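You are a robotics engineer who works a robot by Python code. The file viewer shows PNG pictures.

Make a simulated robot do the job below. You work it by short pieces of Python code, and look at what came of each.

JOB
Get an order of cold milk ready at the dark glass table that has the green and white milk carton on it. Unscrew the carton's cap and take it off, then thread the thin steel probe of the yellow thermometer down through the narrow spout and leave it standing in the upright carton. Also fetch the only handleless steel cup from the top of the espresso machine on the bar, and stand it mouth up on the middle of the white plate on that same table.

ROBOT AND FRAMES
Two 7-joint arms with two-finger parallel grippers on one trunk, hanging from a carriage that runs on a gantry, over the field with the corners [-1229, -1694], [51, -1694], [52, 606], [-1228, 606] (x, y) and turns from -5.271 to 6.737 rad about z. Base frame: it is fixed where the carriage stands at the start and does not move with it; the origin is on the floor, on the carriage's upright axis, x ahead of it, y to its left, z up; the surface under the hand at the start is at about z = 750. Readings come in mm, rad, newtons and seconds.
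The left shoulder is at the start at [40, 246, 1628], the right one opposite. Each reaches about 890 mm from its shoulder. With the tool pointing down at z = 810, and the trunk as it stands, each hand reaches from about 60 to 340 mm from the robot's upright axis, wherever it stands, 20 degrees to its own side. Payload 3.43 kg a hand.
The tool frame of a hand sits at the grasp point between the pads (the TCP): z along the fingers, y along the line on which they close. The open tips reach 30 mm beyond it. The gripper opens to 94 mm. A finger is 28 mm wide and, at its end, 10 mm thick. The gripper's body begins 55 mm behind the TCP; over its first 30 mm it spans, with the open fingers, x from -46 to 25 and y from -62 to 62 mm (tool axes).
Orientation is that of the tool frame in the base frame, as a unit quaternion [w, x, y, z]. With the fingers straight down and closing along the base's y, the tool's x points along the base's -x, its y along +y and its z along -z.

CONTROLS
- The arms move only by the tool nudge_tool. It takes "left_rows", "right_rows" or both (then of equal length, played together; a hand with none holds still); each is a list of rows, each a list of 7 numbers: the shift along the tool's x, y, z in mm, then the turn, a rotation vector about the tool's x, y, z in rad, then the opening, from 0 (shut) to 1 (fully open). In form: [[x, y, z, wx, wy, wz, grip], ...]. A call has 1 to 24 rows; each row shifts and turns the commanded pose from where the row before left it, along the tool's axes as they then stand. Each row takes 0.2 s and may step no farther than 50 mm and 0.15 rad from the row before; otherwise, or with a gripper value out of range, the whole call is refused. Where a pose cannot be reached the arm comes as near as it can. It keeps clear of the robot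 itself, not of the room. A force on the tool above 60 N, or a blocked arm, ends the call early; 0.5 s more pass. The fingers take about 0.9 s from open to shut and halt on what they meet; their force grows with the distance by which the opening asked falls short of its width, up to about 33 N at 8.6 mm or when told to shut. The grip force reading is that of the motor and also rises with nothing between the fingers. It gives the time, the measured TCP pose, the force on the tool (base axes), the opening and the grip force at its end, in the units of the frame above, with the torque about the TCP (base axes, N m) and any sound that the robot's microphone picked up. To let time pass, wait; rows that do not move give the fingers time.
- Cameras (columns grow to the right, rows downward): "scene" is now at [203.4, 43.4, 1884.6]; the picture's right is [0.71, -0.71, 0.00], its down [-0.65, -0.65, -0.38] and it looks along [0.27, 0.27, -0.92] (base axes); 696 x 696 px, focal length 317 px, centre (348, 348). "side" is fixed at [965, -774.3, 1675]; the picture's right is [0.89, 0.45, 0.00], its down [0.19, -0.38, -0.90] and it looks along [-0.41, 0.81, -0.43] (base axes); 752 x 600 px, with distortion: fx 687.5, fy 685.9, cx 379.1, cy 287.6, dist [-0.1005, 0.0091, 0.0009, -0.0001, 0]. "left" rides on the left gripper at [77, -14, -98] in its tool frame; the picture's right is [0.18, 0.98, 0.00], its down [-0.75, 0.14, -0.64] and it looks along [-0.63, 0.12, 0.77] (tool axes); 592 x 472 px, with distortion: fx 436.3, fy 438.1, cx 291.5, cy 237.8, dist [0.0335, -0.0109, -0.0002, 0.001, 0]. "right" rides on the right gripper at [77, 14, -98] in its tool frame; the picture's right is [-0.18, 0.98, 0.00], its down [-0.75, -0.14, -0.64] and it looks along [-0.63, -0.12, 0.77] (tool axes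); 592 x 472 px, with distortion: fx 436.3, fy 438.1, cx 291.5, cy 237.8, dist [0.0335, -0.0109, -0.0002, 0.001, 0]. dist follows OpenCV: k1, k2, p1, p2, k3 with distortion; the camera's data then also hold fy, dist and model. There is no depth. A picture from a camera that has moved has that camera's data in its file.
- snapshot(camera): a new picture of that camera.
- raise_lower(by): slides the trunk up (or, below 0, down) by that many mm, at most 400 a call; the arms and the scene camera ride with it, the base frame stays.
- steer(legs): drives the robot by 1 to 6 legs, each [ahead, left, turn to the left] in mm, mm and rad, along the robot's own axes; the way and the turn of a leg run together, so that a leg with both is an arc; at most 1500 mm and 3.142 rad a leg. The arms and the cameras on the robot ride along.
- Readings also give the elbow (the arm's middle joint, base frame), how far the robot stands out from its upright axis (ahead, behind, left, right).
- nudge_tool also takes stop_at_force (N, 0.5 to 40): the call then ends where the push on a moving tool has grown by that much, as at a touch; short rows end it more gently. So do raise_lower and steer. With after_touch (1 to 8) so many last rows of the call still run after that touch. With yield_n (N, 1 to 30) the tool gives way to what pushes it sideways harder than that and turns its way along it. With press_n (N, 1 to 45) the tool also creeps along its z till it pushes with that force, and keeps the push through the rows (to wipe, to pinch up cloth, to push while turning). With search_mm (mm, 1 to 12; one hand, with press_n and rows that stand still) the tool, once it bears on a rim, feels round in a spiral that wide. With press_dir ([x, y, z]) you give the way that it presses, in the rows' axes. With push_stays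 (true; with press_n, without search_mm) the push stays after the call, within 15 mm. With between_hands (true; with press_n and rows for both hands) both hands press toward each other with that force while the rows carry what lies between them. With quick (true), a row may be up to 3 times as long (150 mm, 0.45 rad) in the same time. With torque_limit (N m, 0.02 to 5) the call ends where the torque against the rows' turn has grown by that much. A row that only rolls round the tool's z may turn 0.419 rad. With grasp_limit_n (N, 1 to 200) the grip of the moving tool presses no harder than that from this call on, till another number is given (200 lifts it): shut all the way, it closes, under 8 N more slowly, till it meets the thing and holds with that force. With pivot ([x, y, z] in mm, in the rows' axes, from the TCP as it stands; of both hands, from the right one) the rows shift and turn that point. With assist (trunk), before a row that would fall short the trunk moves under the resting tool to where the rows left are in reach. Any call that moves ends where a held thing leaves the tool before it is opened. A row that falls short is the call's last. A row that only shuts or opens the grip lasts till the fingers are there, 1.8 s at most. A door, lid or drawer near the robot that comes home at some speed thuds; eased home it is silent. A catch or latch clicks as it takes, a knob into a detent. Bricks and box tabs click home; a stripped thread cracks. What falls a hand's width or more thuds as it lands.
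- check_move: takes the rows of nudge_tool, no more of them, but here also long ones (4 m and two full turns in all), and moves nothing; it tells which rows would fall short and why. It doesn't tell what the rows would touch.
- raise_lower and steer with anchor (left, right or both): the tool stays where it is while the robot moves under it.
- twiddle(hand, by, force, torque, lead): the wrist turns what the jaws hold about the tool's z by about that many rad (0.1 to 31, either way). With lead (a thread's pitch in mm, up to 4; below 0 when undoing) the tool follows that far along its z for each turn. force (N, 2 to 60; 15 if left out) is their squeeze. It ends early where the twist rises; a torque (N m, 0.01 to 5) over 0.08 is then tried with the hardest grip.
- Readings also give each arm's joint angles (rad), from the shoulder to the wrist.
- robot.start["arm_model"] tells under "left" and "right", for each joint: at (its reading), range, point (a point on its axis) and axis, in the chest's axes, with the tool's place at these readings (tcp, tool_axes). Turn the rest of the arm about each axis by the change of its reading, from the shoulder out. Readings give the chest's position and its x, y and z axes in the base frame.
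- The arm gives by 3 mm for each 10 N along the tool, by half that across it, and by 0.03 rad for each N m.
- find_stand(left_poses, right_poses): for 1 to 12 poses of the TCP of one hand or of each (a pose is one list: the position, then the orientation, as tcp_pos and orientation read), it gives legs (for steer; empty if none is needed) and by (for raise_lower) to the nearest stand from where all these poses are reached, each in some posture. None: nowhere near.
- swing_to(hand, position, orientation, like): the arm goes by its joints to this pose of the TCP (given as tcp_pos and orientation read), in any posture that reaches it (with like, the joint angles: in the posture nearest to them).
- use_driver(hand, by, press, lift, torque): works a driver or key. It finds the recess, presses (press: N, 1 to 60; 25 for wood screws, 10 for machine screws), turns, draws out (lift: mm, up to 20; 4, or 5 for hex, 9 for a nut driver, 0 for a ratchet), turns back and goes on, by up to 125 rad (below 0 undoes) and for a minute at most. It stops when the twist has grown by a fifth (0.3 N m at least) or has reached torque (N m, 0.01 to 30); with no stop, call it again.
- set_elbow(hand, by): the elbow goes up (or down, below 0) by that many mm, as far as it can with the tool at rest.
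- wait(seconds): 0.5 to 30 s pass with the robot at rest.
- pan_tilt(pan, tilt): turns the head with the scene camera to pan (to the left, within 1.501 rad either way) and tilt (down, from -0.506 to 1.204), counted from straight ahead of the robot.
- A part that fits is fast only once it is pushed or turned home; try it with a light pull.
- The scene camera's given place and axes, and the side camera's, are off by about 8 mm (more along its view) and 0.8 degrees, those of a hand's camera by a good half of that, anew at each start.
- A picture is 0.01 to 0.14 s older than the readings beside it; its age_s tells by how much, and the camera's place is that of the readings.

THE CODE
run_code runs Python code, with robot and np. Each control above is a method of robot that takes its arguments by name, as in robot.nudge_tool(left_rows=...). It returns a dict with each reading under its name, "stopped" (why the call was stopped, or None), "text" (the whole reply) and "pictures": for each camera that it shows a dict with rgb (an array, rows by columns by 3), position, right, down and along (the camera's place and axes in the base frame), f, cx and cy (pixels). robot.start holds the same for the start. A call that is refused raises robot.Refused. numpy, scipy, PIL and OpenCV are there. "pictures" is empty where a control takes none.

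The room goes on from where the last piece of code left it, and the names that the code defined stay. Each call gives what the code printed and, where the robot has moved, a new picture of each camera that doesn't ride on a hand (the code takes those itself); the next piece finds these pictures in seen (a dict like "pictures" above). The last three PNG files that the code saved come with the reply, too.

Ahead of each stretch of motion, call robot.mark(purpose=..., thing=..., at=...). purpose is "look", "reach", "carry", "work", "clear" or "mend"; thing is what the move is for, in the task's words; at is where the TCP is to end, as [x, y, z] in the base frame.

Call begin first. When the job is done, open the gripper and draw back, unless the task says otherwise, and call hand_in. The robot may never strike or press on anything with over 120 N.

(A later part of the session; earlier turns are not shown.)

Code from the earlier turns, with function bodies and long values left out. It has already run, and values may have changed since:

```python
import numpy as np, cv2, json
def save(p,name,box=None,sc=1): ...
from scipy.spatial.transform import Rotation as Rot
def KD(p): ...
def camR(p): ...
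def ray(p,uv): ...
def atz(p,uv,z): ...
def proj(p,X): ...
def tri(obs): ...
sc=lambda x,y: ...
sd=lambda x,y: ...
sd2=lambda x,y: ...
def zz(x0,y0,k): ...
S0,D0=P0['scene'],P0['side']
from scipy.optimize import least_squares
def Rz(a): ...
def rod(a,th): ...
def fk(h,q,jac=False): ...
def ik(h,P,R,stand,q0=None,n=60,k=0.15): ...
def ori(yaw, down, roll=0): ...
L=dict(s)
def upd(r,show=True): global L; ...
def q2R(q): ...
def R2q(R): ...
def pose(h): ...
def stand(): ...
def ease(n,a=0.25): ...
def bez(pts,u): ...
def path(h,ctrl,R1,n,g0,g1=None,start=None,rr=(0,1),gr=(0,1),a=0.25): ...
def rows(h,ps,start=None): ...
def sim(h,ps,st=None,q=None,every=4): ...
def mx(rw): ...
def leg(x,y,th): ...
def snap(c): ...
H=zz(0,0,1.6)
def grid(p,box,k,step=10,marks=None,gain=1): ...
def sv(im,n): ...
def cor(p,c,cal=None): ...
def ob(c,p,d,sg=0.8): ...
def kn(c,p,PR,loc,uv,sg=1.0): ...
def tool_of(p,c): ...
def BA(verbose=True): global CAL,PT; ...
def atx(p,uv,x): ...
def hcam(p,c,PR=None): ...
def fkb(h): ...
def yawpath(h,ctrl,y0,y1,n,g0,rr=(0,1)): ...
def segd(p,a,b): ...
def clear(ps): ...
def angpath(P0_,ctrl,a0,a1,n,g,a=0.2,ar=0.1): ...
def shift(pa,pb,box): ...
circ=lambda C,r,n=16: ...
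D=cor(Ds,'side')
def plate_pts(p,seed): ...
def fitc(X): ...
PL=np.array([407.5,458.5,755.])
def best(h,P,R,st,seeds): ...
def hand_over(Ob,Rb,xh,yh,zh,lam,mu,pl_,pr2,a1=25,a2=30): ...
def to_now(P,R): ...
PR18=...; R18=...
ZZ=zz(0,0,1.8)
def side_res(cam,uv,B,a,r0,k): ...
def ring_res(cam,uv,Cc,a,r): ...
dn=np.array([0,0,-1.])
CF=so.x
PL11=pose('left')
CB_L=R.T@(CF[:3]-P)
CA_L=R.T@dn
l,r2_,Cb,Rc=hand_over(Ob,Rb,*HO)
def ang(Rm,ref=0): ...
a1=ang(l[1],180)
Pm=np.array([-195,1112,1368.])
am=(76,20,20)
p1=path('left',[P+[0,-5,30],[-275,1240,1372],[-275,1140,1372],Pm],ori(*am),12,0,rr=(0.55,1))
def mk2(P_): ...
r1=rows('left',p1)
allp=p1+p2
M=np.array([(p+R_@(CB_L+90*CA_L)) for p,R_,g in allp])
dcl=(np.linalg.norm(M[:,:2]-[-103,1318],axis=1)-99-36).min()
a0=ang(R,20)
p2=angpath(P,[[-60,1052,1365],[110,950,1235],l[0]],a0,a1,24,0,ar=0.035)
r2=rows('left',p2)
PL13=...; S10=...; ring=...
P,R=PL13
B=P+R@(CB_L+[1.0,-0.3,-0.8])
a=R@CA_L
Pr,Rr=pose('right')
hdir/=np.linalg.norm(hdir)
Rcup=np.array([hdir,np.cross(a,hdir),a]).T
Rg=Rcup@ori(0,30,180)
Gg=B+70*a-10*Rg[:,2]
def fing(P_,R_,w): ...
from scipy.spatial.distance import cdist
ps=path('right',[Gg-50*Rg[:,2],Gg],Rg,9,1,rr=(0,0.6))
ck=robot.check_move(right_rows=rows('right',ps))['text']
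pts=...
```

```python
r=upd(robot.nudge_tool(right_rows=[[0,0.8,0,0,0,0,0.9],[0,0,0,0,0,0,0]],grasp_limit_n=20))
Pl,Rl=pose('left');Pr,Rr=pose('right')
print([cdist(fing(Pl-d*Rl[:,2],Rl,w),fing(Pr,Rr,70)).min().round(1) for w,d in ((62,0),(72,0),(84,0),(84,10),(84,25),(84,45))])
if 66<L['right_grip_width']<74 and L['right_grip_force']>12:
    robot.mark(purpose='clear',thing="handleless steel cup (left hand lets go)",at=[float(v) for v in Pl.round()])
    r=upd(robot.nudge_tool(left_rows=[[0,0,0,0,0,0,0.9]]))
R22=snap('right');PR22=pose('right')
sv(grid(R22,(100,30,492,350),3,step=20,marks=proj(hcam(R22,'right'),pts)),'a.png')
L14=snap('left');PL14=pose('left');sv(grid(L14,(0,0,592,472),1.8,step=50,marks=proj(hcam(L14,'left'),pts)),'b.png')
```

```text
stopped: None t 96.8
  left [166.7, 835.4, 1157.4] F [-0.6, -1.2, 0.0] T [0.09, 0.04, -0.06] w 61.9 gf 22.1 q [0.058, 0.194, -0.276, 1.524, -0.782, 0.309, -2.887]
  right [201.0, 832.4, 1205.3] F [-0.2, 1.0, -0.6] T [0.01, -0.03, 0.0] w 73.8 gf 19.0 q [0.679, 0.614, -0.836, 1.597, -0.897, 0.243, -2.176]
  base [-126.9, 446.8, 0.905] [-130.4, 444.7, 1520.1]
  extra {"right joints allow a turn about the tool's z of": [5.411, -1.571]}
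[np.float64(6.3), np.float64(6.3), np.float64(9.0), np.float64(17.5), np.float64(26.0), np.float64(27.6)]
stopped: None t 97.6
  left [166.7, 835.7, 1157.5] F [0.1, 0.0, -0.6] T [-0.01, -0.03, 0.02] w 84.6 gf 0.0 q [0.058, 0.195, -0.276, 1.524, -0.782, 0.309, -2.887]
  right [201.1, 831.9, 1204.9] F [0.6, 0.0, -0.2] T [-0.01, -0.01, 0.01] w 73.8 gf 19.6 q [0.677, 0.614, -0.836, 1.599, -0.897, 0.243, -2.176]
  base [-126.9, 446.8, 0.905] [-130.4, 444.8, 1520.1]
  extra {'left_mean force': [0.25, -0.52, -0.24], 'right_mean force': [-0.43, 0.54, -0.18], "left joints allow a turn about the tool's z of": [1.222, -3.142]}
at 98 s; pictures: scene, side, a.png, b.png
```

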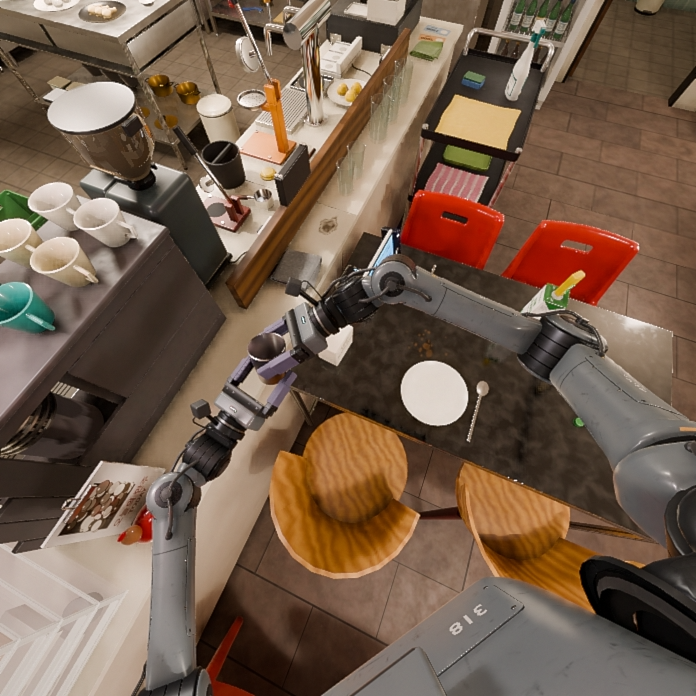

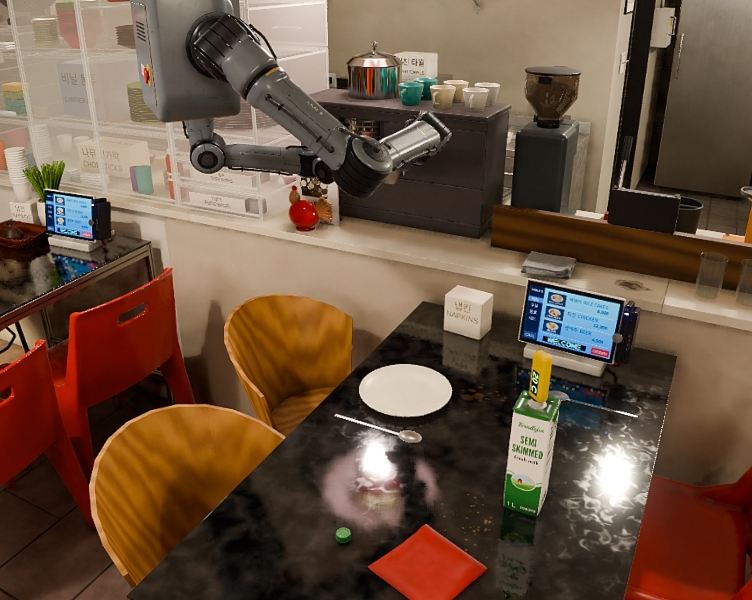

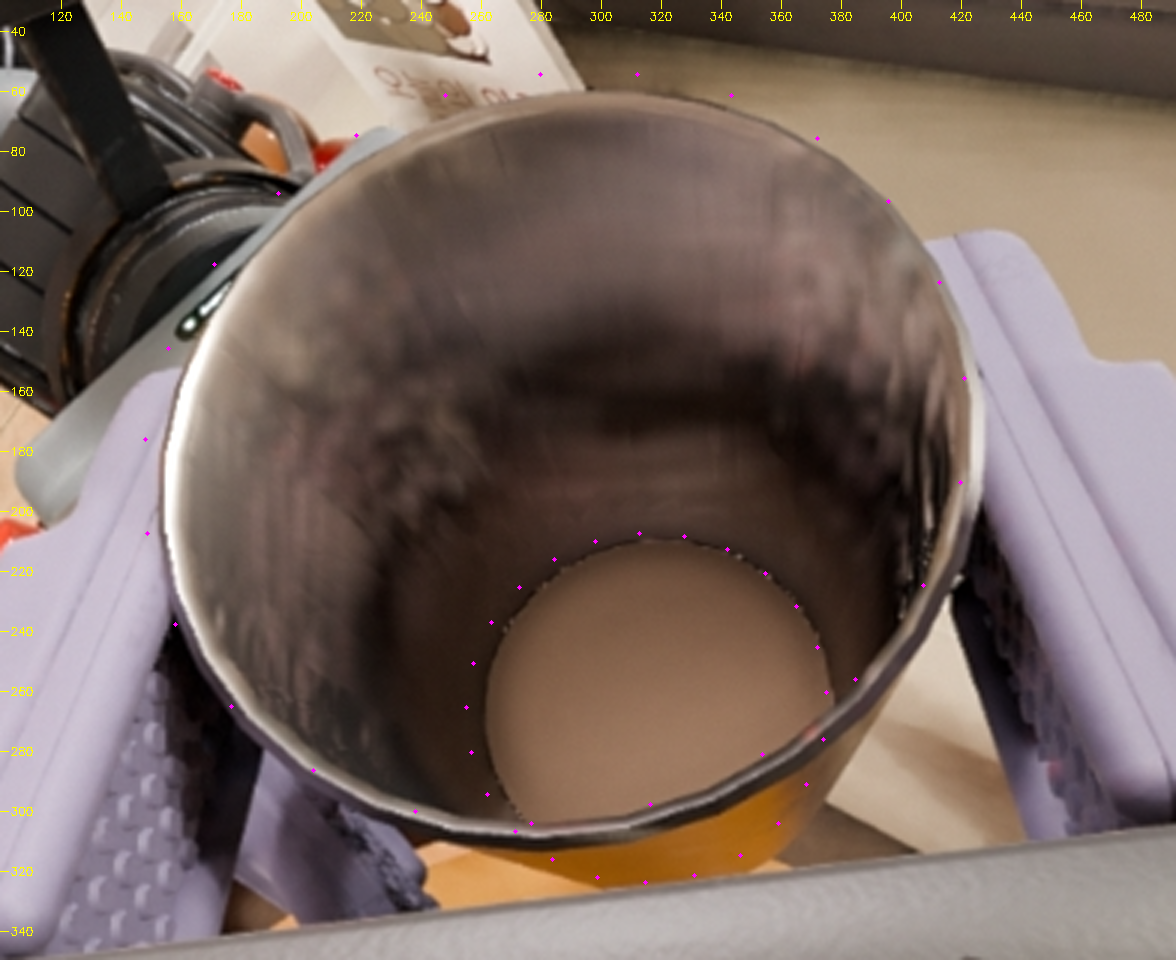

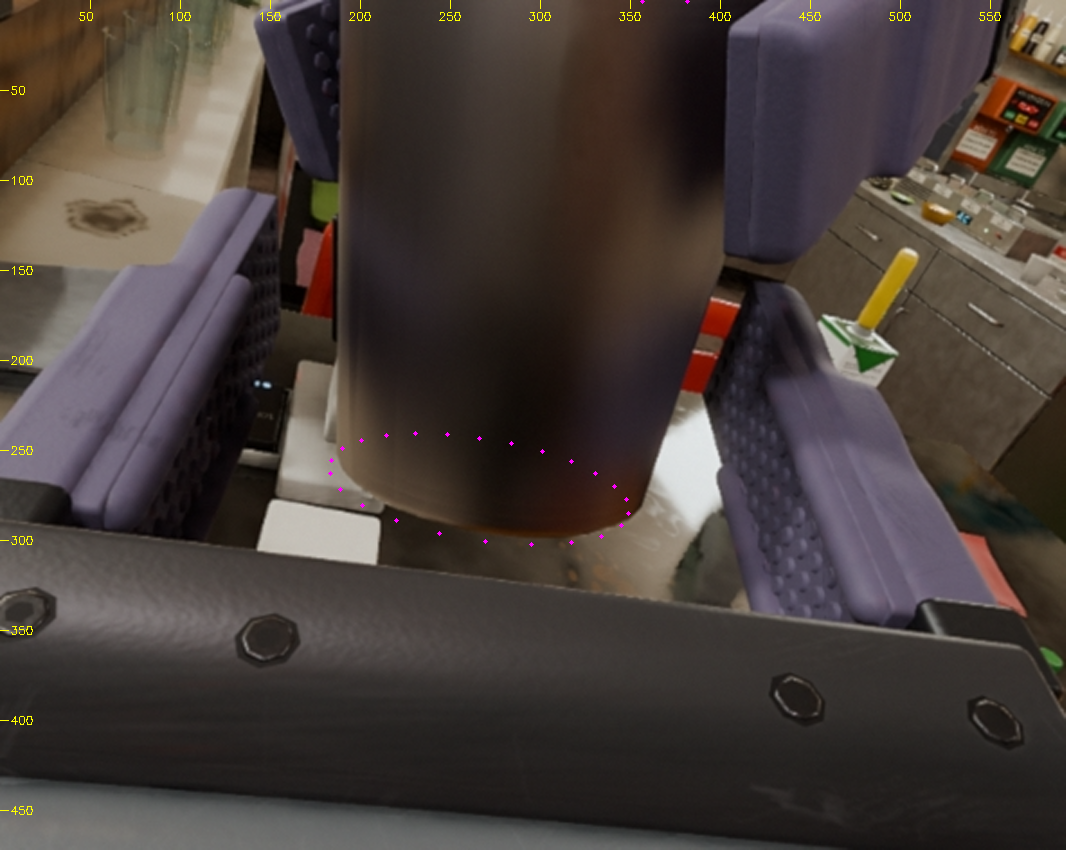

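```python
ZR=zz(100,30,3);ct=hcam(R22,'right',(np.zeros(3),np.eye(3)))
rim=[ZR(*uv) for uv in [(160,490),(182,370),(400,135),(620,91),(800,135),(925,243),(985,450),(940,610),(760,782),(540,850),(330,793),(200,660)]]
inner=[ZR(*uv) for uv in [(486,710),(505,628),(560,568),(660,539),(760,572),(822,660),(510,805)]]
def unp(x): a_=np.array([np.cos(x[3])*np.cos(x[4]),np.sin(x[4]),-np.sin(x[3])*np.cos(x[4])]);return x[:3],a_
Pr,Rr=PR22;c14=hcam(L14,'left',(Rr.T@(PL14[0]-Pr),Rr.T@PL14[1]))
sd14=[ZZ(*uv) for uv in [(337,440),(338,250),(340,30),(645,500),(720,270)]]
def f(x):
    B_,a_=unp(x)
    return np.array([ring_res(ct,uv,B_+x[5]*a_,a_,27.4+0.093*x[5]) for uv in rim]+[ring_res(ct,uv,B_+2.5*a_,a_,x[6]) for uv in inner]+[side_res(c14,uv,B_+x[7:10],a_,27.4,0.093) for uv in sd14]+[(x[5]-89)/4,(x[6]-25.8)/2]+list(x[7:10]/4))
x0=np.r_[Rr.T@(B-Pr),np.radians(30),0,89,25.8,0,0,0];st_=np.array([.2,.2,.2,.003,.003,.2,.2,.2,.2,.2])
so=least_squares(f,x0,jac=lambda x:np.array([(f(x+d)-f(x-d))/(2*d.sum()) for d in np.diag(st_)]).T,x_scale=st_)
print(x0,so.x,np.degrees(so.x[3:5]),np.abs(so.fun).max());CB_R,CA_R=unp(so.x)
PLC=np.array([410.3,458.5]);Rq=ori(65,30,180);aw=Rq@CA_R;Rq=Rot.from_rotvec(np.cross(aw,[0,0,1])).as_matrix()@Rq
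Gq=np.r_[PLC,776]-Rq@CB_R;print(Gq,Rq@CA_R)
Pl,Rl=pose('left');Pr,Rr=pose('right');ex=Rl[:,2]*0.95+a*0.2
ps=path('right',[Pr+70*ex,Pr+140*ex,Gq+[0,40,260],Gq+[0,0,110],Gq],Rq,22,0,rr=(0.1,0.85))
rw=rows('right',ps);ck=robot.check_move(right_rows=rw+[[*(Rq.T@[0,0,-28]),0,0,0,0]])['text'];print(mx(rw),ck);sim('right',ps,every=4)
FL=fing(Pl,Rl,84.6)
def cupgap(p,R_):
    d=FL-(p+R_@CB_R);h=d@(R_@CA_R);rr=np.linalg.norm(d-h[:,None]*(R_@CA_R),axis=1);return np.maximum(rr-27.4-0.093*h,-h).min().round(1)
gaps=[cupgap(p,R_) for p,R_,g in ps[:8]];print(gaps)
if ck.startswith('every') and min(gaps)>7 and abs(np.degrees(so.x[3])-30)<4 and abs(np.degrees(so.x[4]))<4:
    robot.mark(purpose='carry',thing="handleless steel cup onto the white plate",at=[float(v) for v in (Gq-[0,0,21]).round()])
    r=upd(robot.nudge_tool(right_rows=rw))
    R23=snap('right');PR23=pose('right');save(R23,'a.png',None,1.6)
    sv(grid(snap('side'),(330,300,480,440),6),'b.png')
```

```text
[-58.102  -1.045  45.022   0.524   0.     89.     25.8     0.      0.      0.   ] [-59.21    0.45   44.524   0.535   0.     88.968  25.634  -0.486  -2.254  -0.033] [30.665  0.005] 0.5664626703329759
[406.463 451.352 849.638] [-0. -0.  1.]
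(np.float64(37.3), np.float64(0.089)) every row is in reach
right 0 [ 207.  831. 1207.] [ 0.71  0.63 -0.89  1.59 -0.87  0.27 -2.16] 0.0 0.6 elb [ 356.  372. 1316.] wr [ 336.  710. 1277.]
right 4 [ 286.  788. 1213.] [ 0.77  0.85 -0.98  1.63 -0.75  0.4  -2.09] 0.0 0.72 elb [ 387.  320. 1359.] wr [ 403.  658. 1287.]
right 8 [ 350.  668. 1157.] [ 0.4   1.23 -0.92  1.88 -0.32  0.25 -2.03] 0.0 0.64 elb [ 376.  188. 1400.] wr [ 410.  510. 1244.]
right 12 [ 386.  554. 1067.] [ 0.04  1.35 -1.02  1.86  0.25  0.11 -2.07] 0.0 0.65 elb [ 356.  139. 1422.] wr [ 381.  390. 1163.]
right 16 [404. 470. 947.] [-0.14  1.1  -1.09  1.54  0.64  0.03 -2.1 ] 0.0 0.83 elb [ 309.  138. 1341.] wr [ 336.  321. 1044.]
right 20 [406. 451. 856.] [-0.09  0.83 -1.1   1.09  0.64  0.24 -2.06] 0.0 0.83 elb [ 264.  175. 1270.] wr [337. 303. 953.]
right 21 [406. 451. 850.] [-0.09  0.81 -1.09  1.05  0.64  0.26 -2.06] 0.0 0.83 elb [ 260.  179. 1265.] wr [337. 303. 947.]
[np.float64(9.9), np.float64(11.6), np.float64(15.9), np.float64(23.2), np.float64(43.5), np.float64(71.2), np.float64(99.0), np.float64(127.6)]
stopped: None t 102.4
  left [166.6, 835.7, 1157.4] F [0.0, 0.3, 0.2] T [0.04, 0.0, -0.02] w 84.6 gf 0.0 q [0.058, 0.195, -0.276, 1.525, -0.782, 0.307, -2.885]
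  right [407.2, 452.6, 848.9] F [0.5, -0.7, -1.0] T [0.02, -0.02, -0.01] w 73.7 gf 18.7 q [-0.274, 0.712, -0.621, 1.105, 0.311, 0.377, -2.365]
  base [-126.9, 446.8, 0.905] [-130.4, 444.8, 1519.6]
  extra {"right joints allow a turn about the tool's z of": [6.283, -1.571]}
at 102 s; pictures: scene, side, a.png, b.png
```

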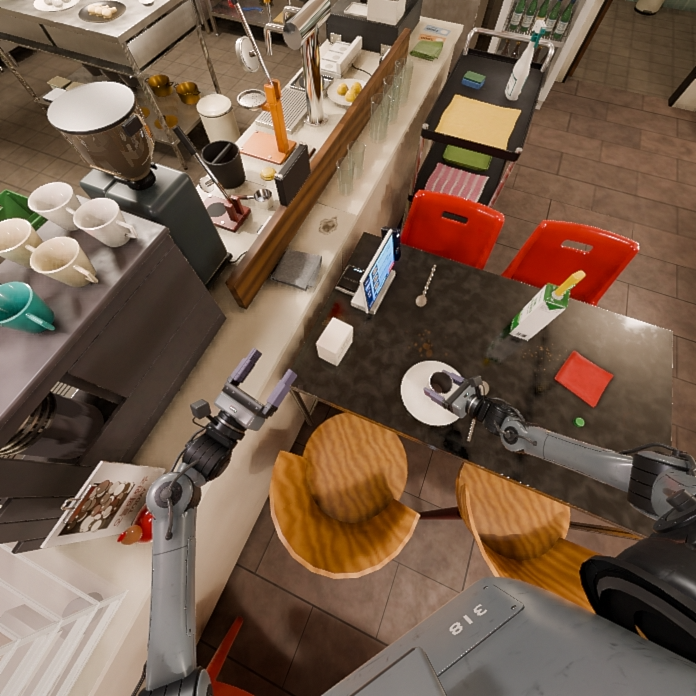

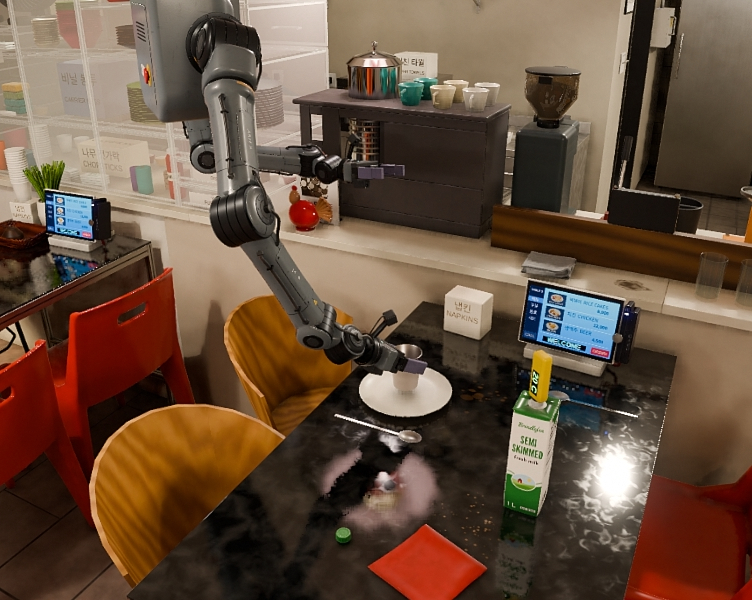

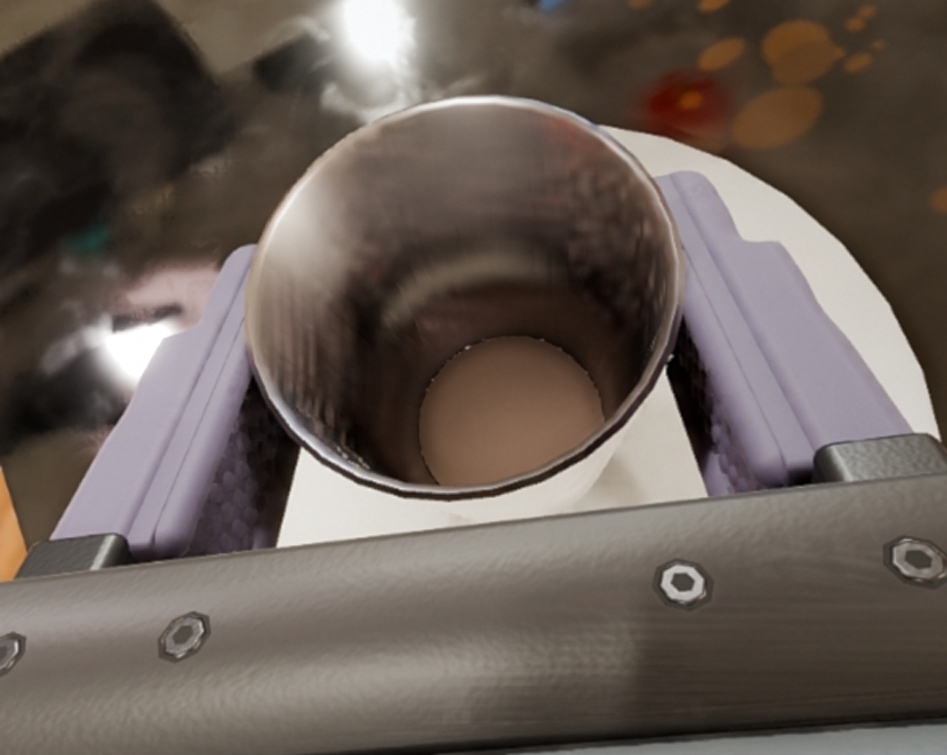

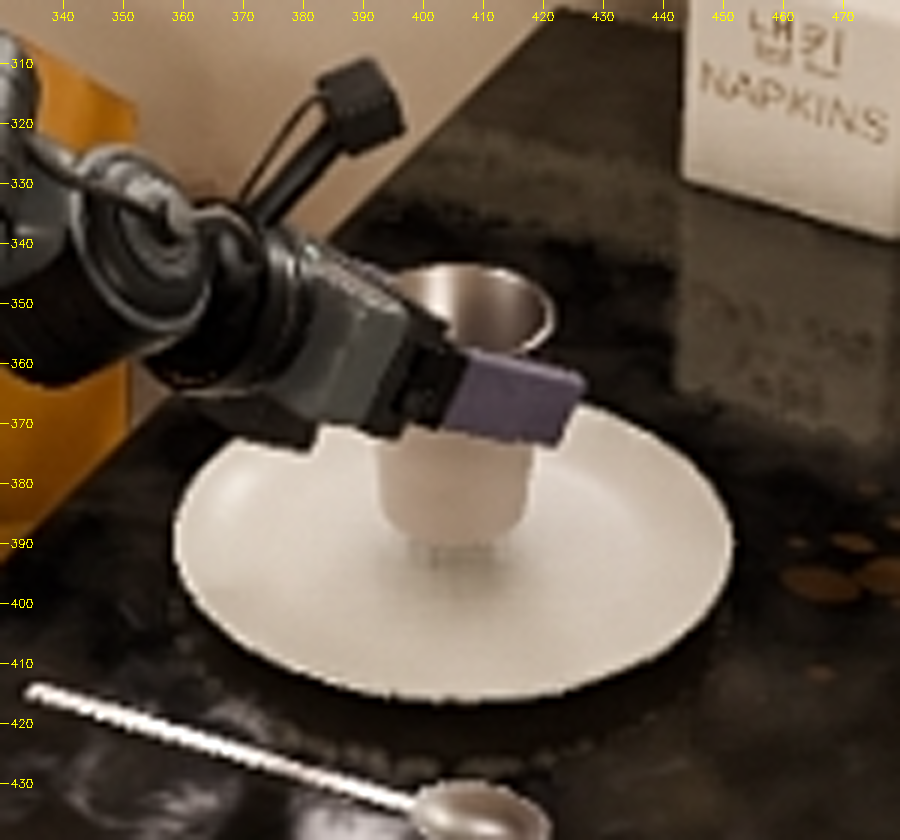

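```python
c=hcam(R23,'right',PR23);Xp=np.array([atz(c,H(*uv),766) for uv in [(610,125),(665,136),(720,157),(790,198),(845,247),(890,305),(922,372),(938,430)]])
so=least_squares(lambda a_:np.linalg.norm(Xp[:,:2]-a_,axis=1)-108,PLC);P,R=PR23;cb=P+R@CB_R;print(so.x,so.fun,cb,R@CA_R)
d=np.r_[(so.x+PLC)/2-cb[:2],0];print(d)
if np.linalg.norm(d)<6:
    ks=[5,10,13,15,17,19,21,23,25,27,29]
    ps=[(P+d*min(1,k/10)+dn*k,R,0) for k in ks]
    r=upd(robot.nudge_tool(right_rows=rows('right',ps),stop_at_force=2.0))
    P,R=pose('right');print(P+R@CB_R)
    R24=snap('right');save(R24,'a.png',None,1.6);sv(grid(snap('side'),(330,300,480,440),6),'b.png')
```

```text
[414.096 457.475] [ 0.146  0.177 -0.195 -0.21  -0.125  0.162  0.065  0.046] [410.523 459.911 775.253] [ 0.007 -0.002  1.   ]
[ 1.674 -1.924  0.   ]
stopped: stopped in row 8 (right hand): the force on the tool changed by as much as was asked; the commanded pose now lies on the row's line, as far along as the tool got t 104.4
  left [166.7, 835.7, 1157.4] F [-0.8, 0.1, -0.3] T [0.02, 0.01, 0.03] w 84.6 gf 0.1 q [0.058, 0.195, -0.276, 1.525, -0.782, 0.307, -2.885]
  right [407.9, 450.1, 830.6] F [-0.6, 0.9, -1.4] T [0.01, -0.01, -0.01] w 73.7 gf 19.4 q [-0.225, 0.663, -0.635, 0.986, 0.302, 0.438, -2.37]
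  base [-126.9, 446.8, 0.905] [-131.0, 445.3, 1518.7]
  extra {"right joints allow a turn about the tool's z of": [6.283, -1.745], 'stopped in row 8 (right hand)': "the force on the tool changed by as much as was asked; the commanded pose now lies on the row's line, as far along as the tool got"}
[411.223 457.411 756.953]
at 104 s; pictures: scene, side, a.png, b.png
```

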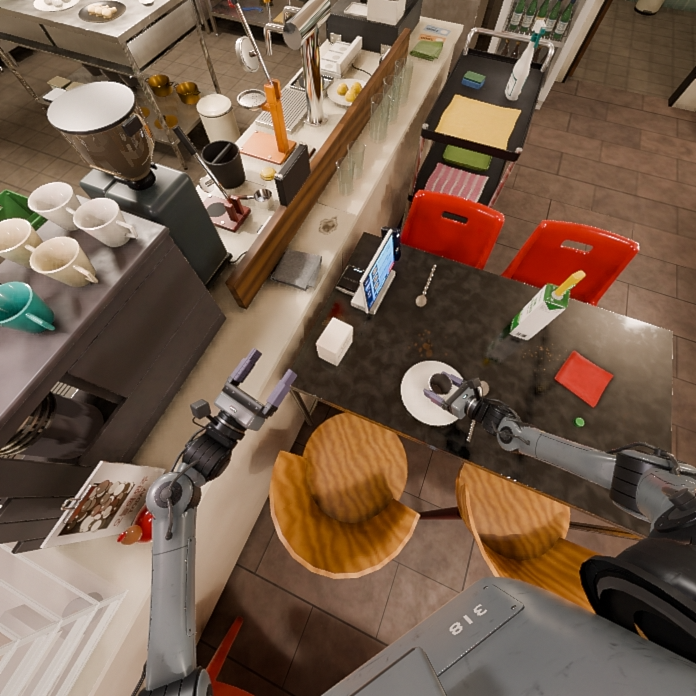

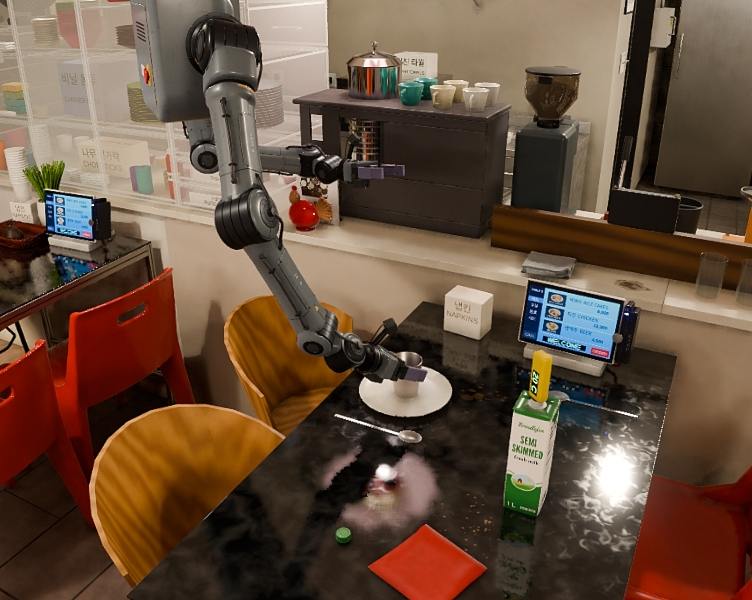

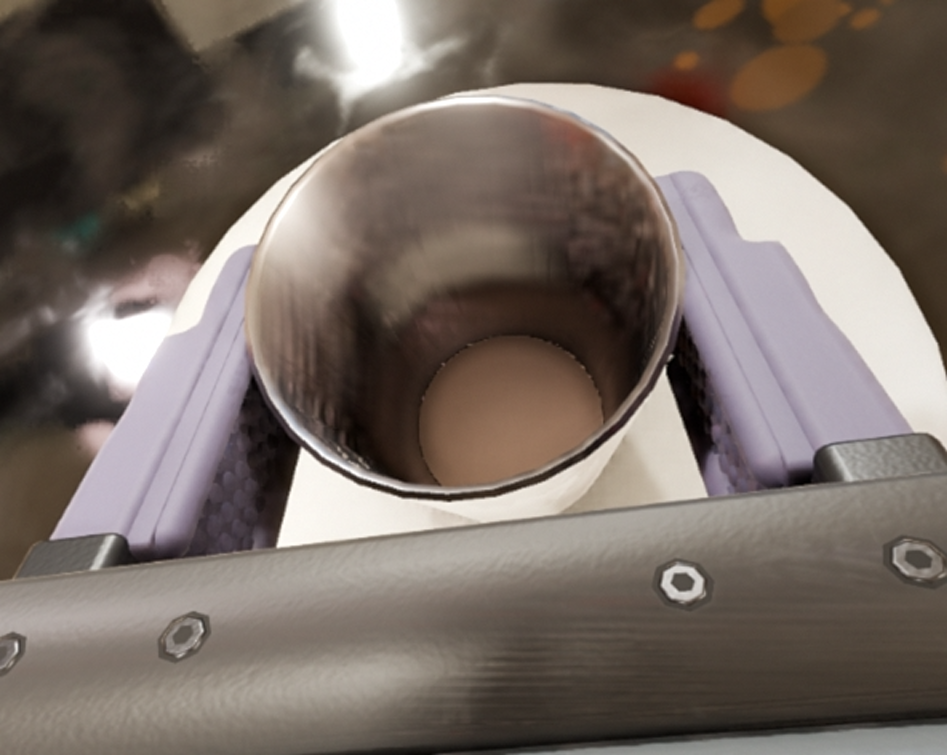

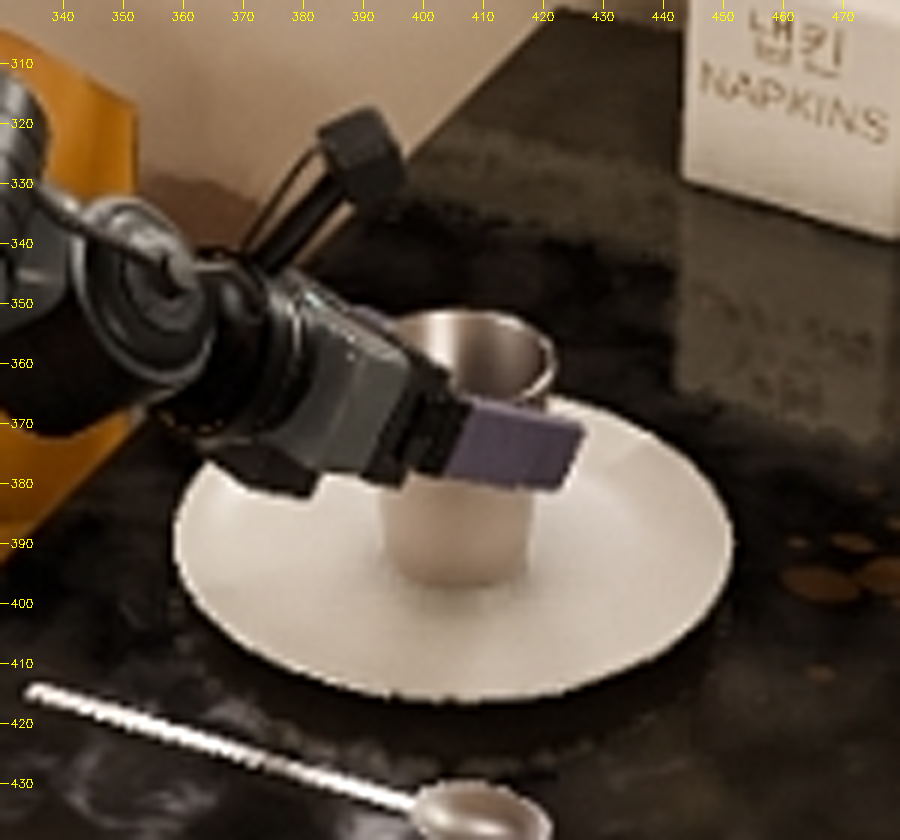

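```python
P,R=pose('right');E=P-130*R[:,2]+[0,0,70]
robot.mark(purpose='clear',thing="handleless steel cup",at=[float(v) for v in E.round()])
r=upd(robot.nudge_tool(right_rows=[[0,0,0,0,0,0,g] for g in (0.83,0.9,1)]),False);print(L['right_grip_width'])
P,R=pose('right');ps=path('right',[P-50*R[:,2]+[0,0,12],E],None,9,1)
ck=robot.check_move(right_rows=rows('right',ps))['text'];print(ck)
if L['right_grip_width']>90 and ck.startswith('every'):
    r=upd(robot.nudge_tool(right_rows=rows('right',ps)))
R25=snap('right');save(R25,'a.png',None,1.6);DF=snap('side');SF=snap('scene')
sv(grid(DF,(310,300,600,600),3.5,step=20),'b.png');sv(grid(SF,(380,250,630,450),4.5,step=20),'c.png')
```

```text
93.8
every row is in reach
stopped: None t 108.2
  left [166.7, 835.6, 1157.4] F [1.2, 0.3, -0.1] T [0.02, -0.03, -0.02] w 84.6 gf 0.0 q [0.058, 0.195, -0.276, 1.525, -0.782, 0.307, -2.885]
  right [360.3, 347.5, 968.1] F [0.6, -0.3, 0.3] T [0.0, -0.01, 0.0] w 93.8 gf 0.0 q [-0.85, 1.072, -0.469, 1.648, 0.625, 0.258, -2.234]
  base [-126.9, 446.8, 0.905] [-131.0, 445.2, 1518.7]
  extra {"right joints allow a turn about the tool's z of": [6.283, -0.873]}
at 108 s; pictures: scene, side, a.png, b.png, c.png
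```

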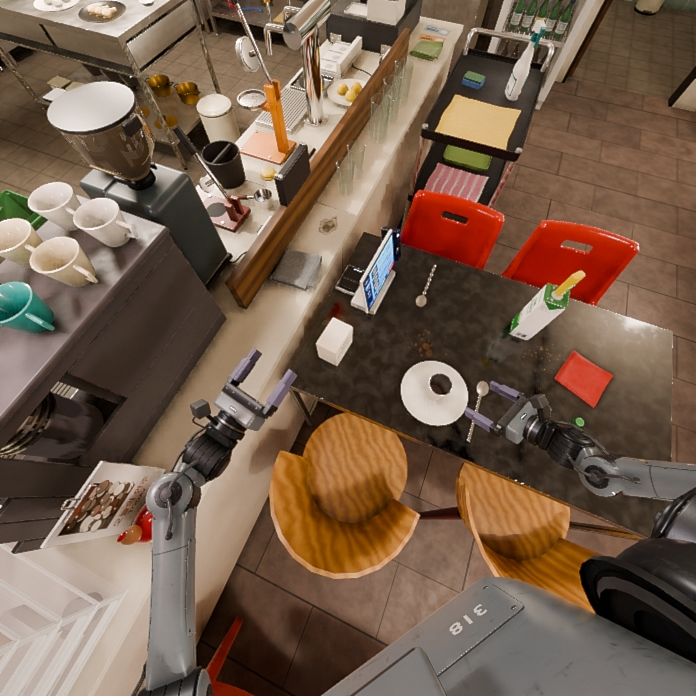

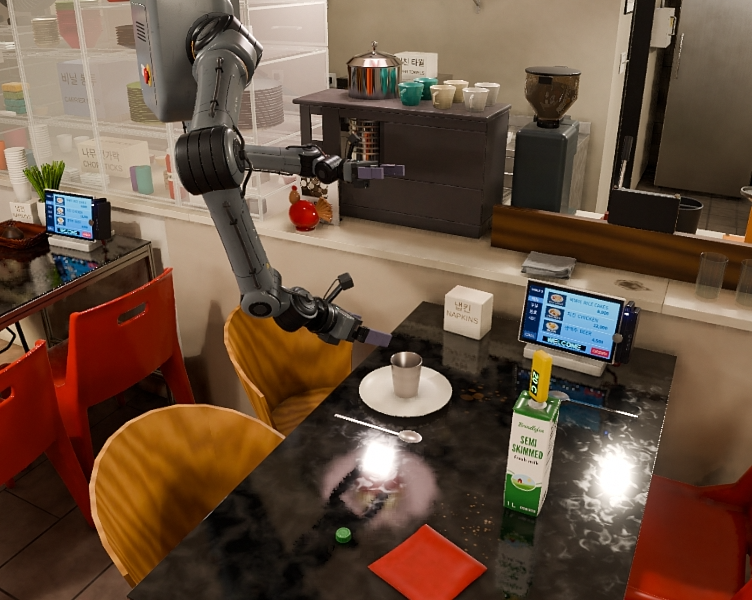

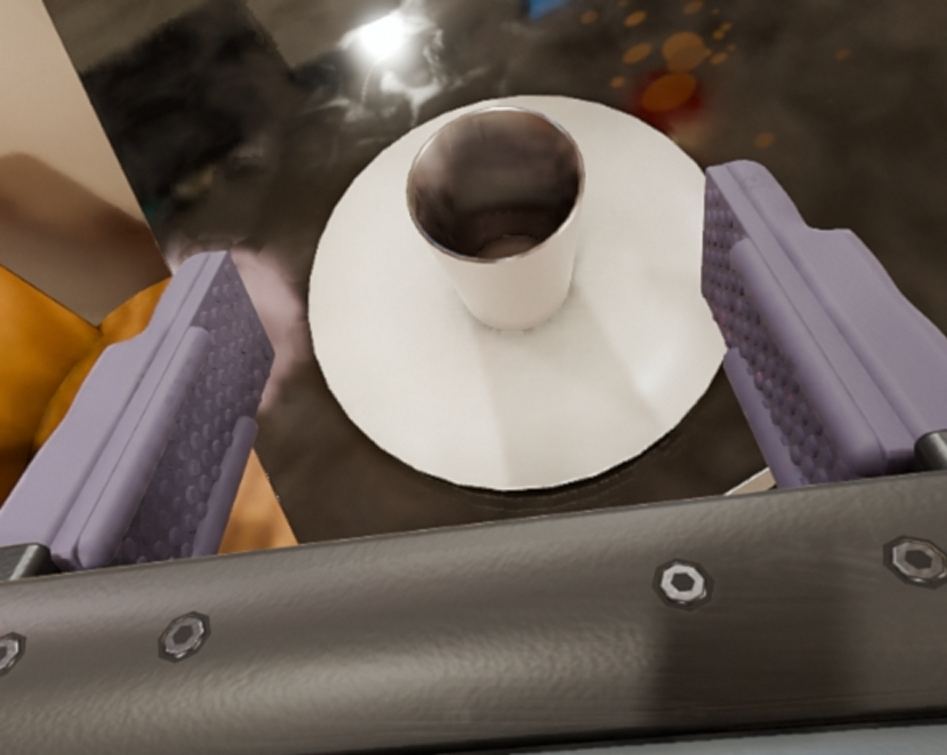

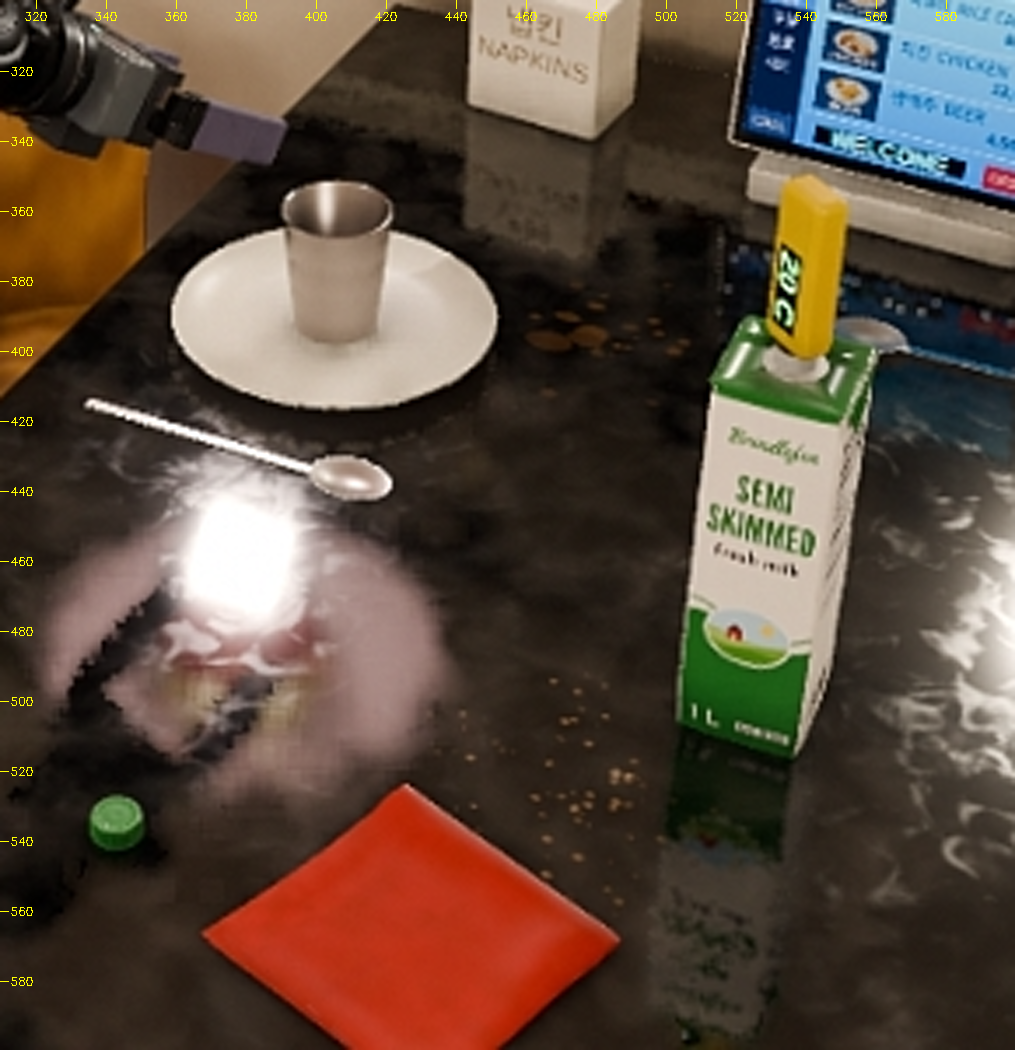

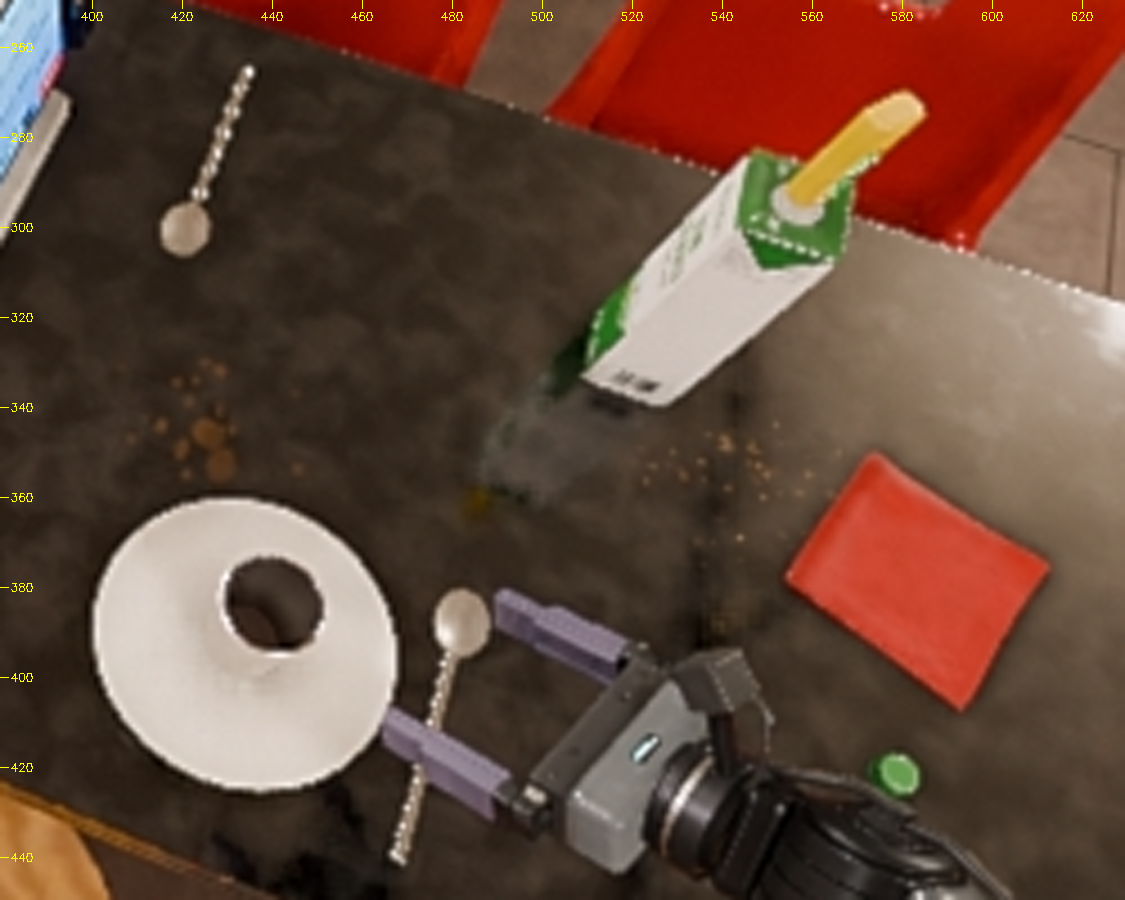

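```python
c=hcam(R25,'right')
pc=fitc(np.array([atz(c,H(*uv),766) for uv in [(308,295),(330,213),(400,138),(530,95),(630,114),(690,157),(715,378),(650,448),(520,490),(420,469),(335,398)]]))
cc=fitc(np.array([atz(c,H(*uv),846) for uv in [(406,195),(430,138),(500,106),(560,126),(585,180),(558,234),(490,263),(430,243)]]))
print(pc,cc,np.linalg.norm(pc[0][:2]-cc[0][:2]))
print('carton',shift(D0,DF,(508,430,548,505)),'machine cups',shift(D0,DF,(430,78,502,105)))
```

```text
(array([413.593, 457.127, 109.16 ]), np.float64(0.38868409108741436)) (array([413.313, 456.892,  35.825]), np.float64(0.1851419737384115)) 0.3657621784915819
carton (0, 0, 0.9969468116760254) machine cups (0, 0, 0.9933285117149353)
at 108 s; pictures: none, as the robot has not moved
```

Request:
hand_in()

```text
Handed in.
```

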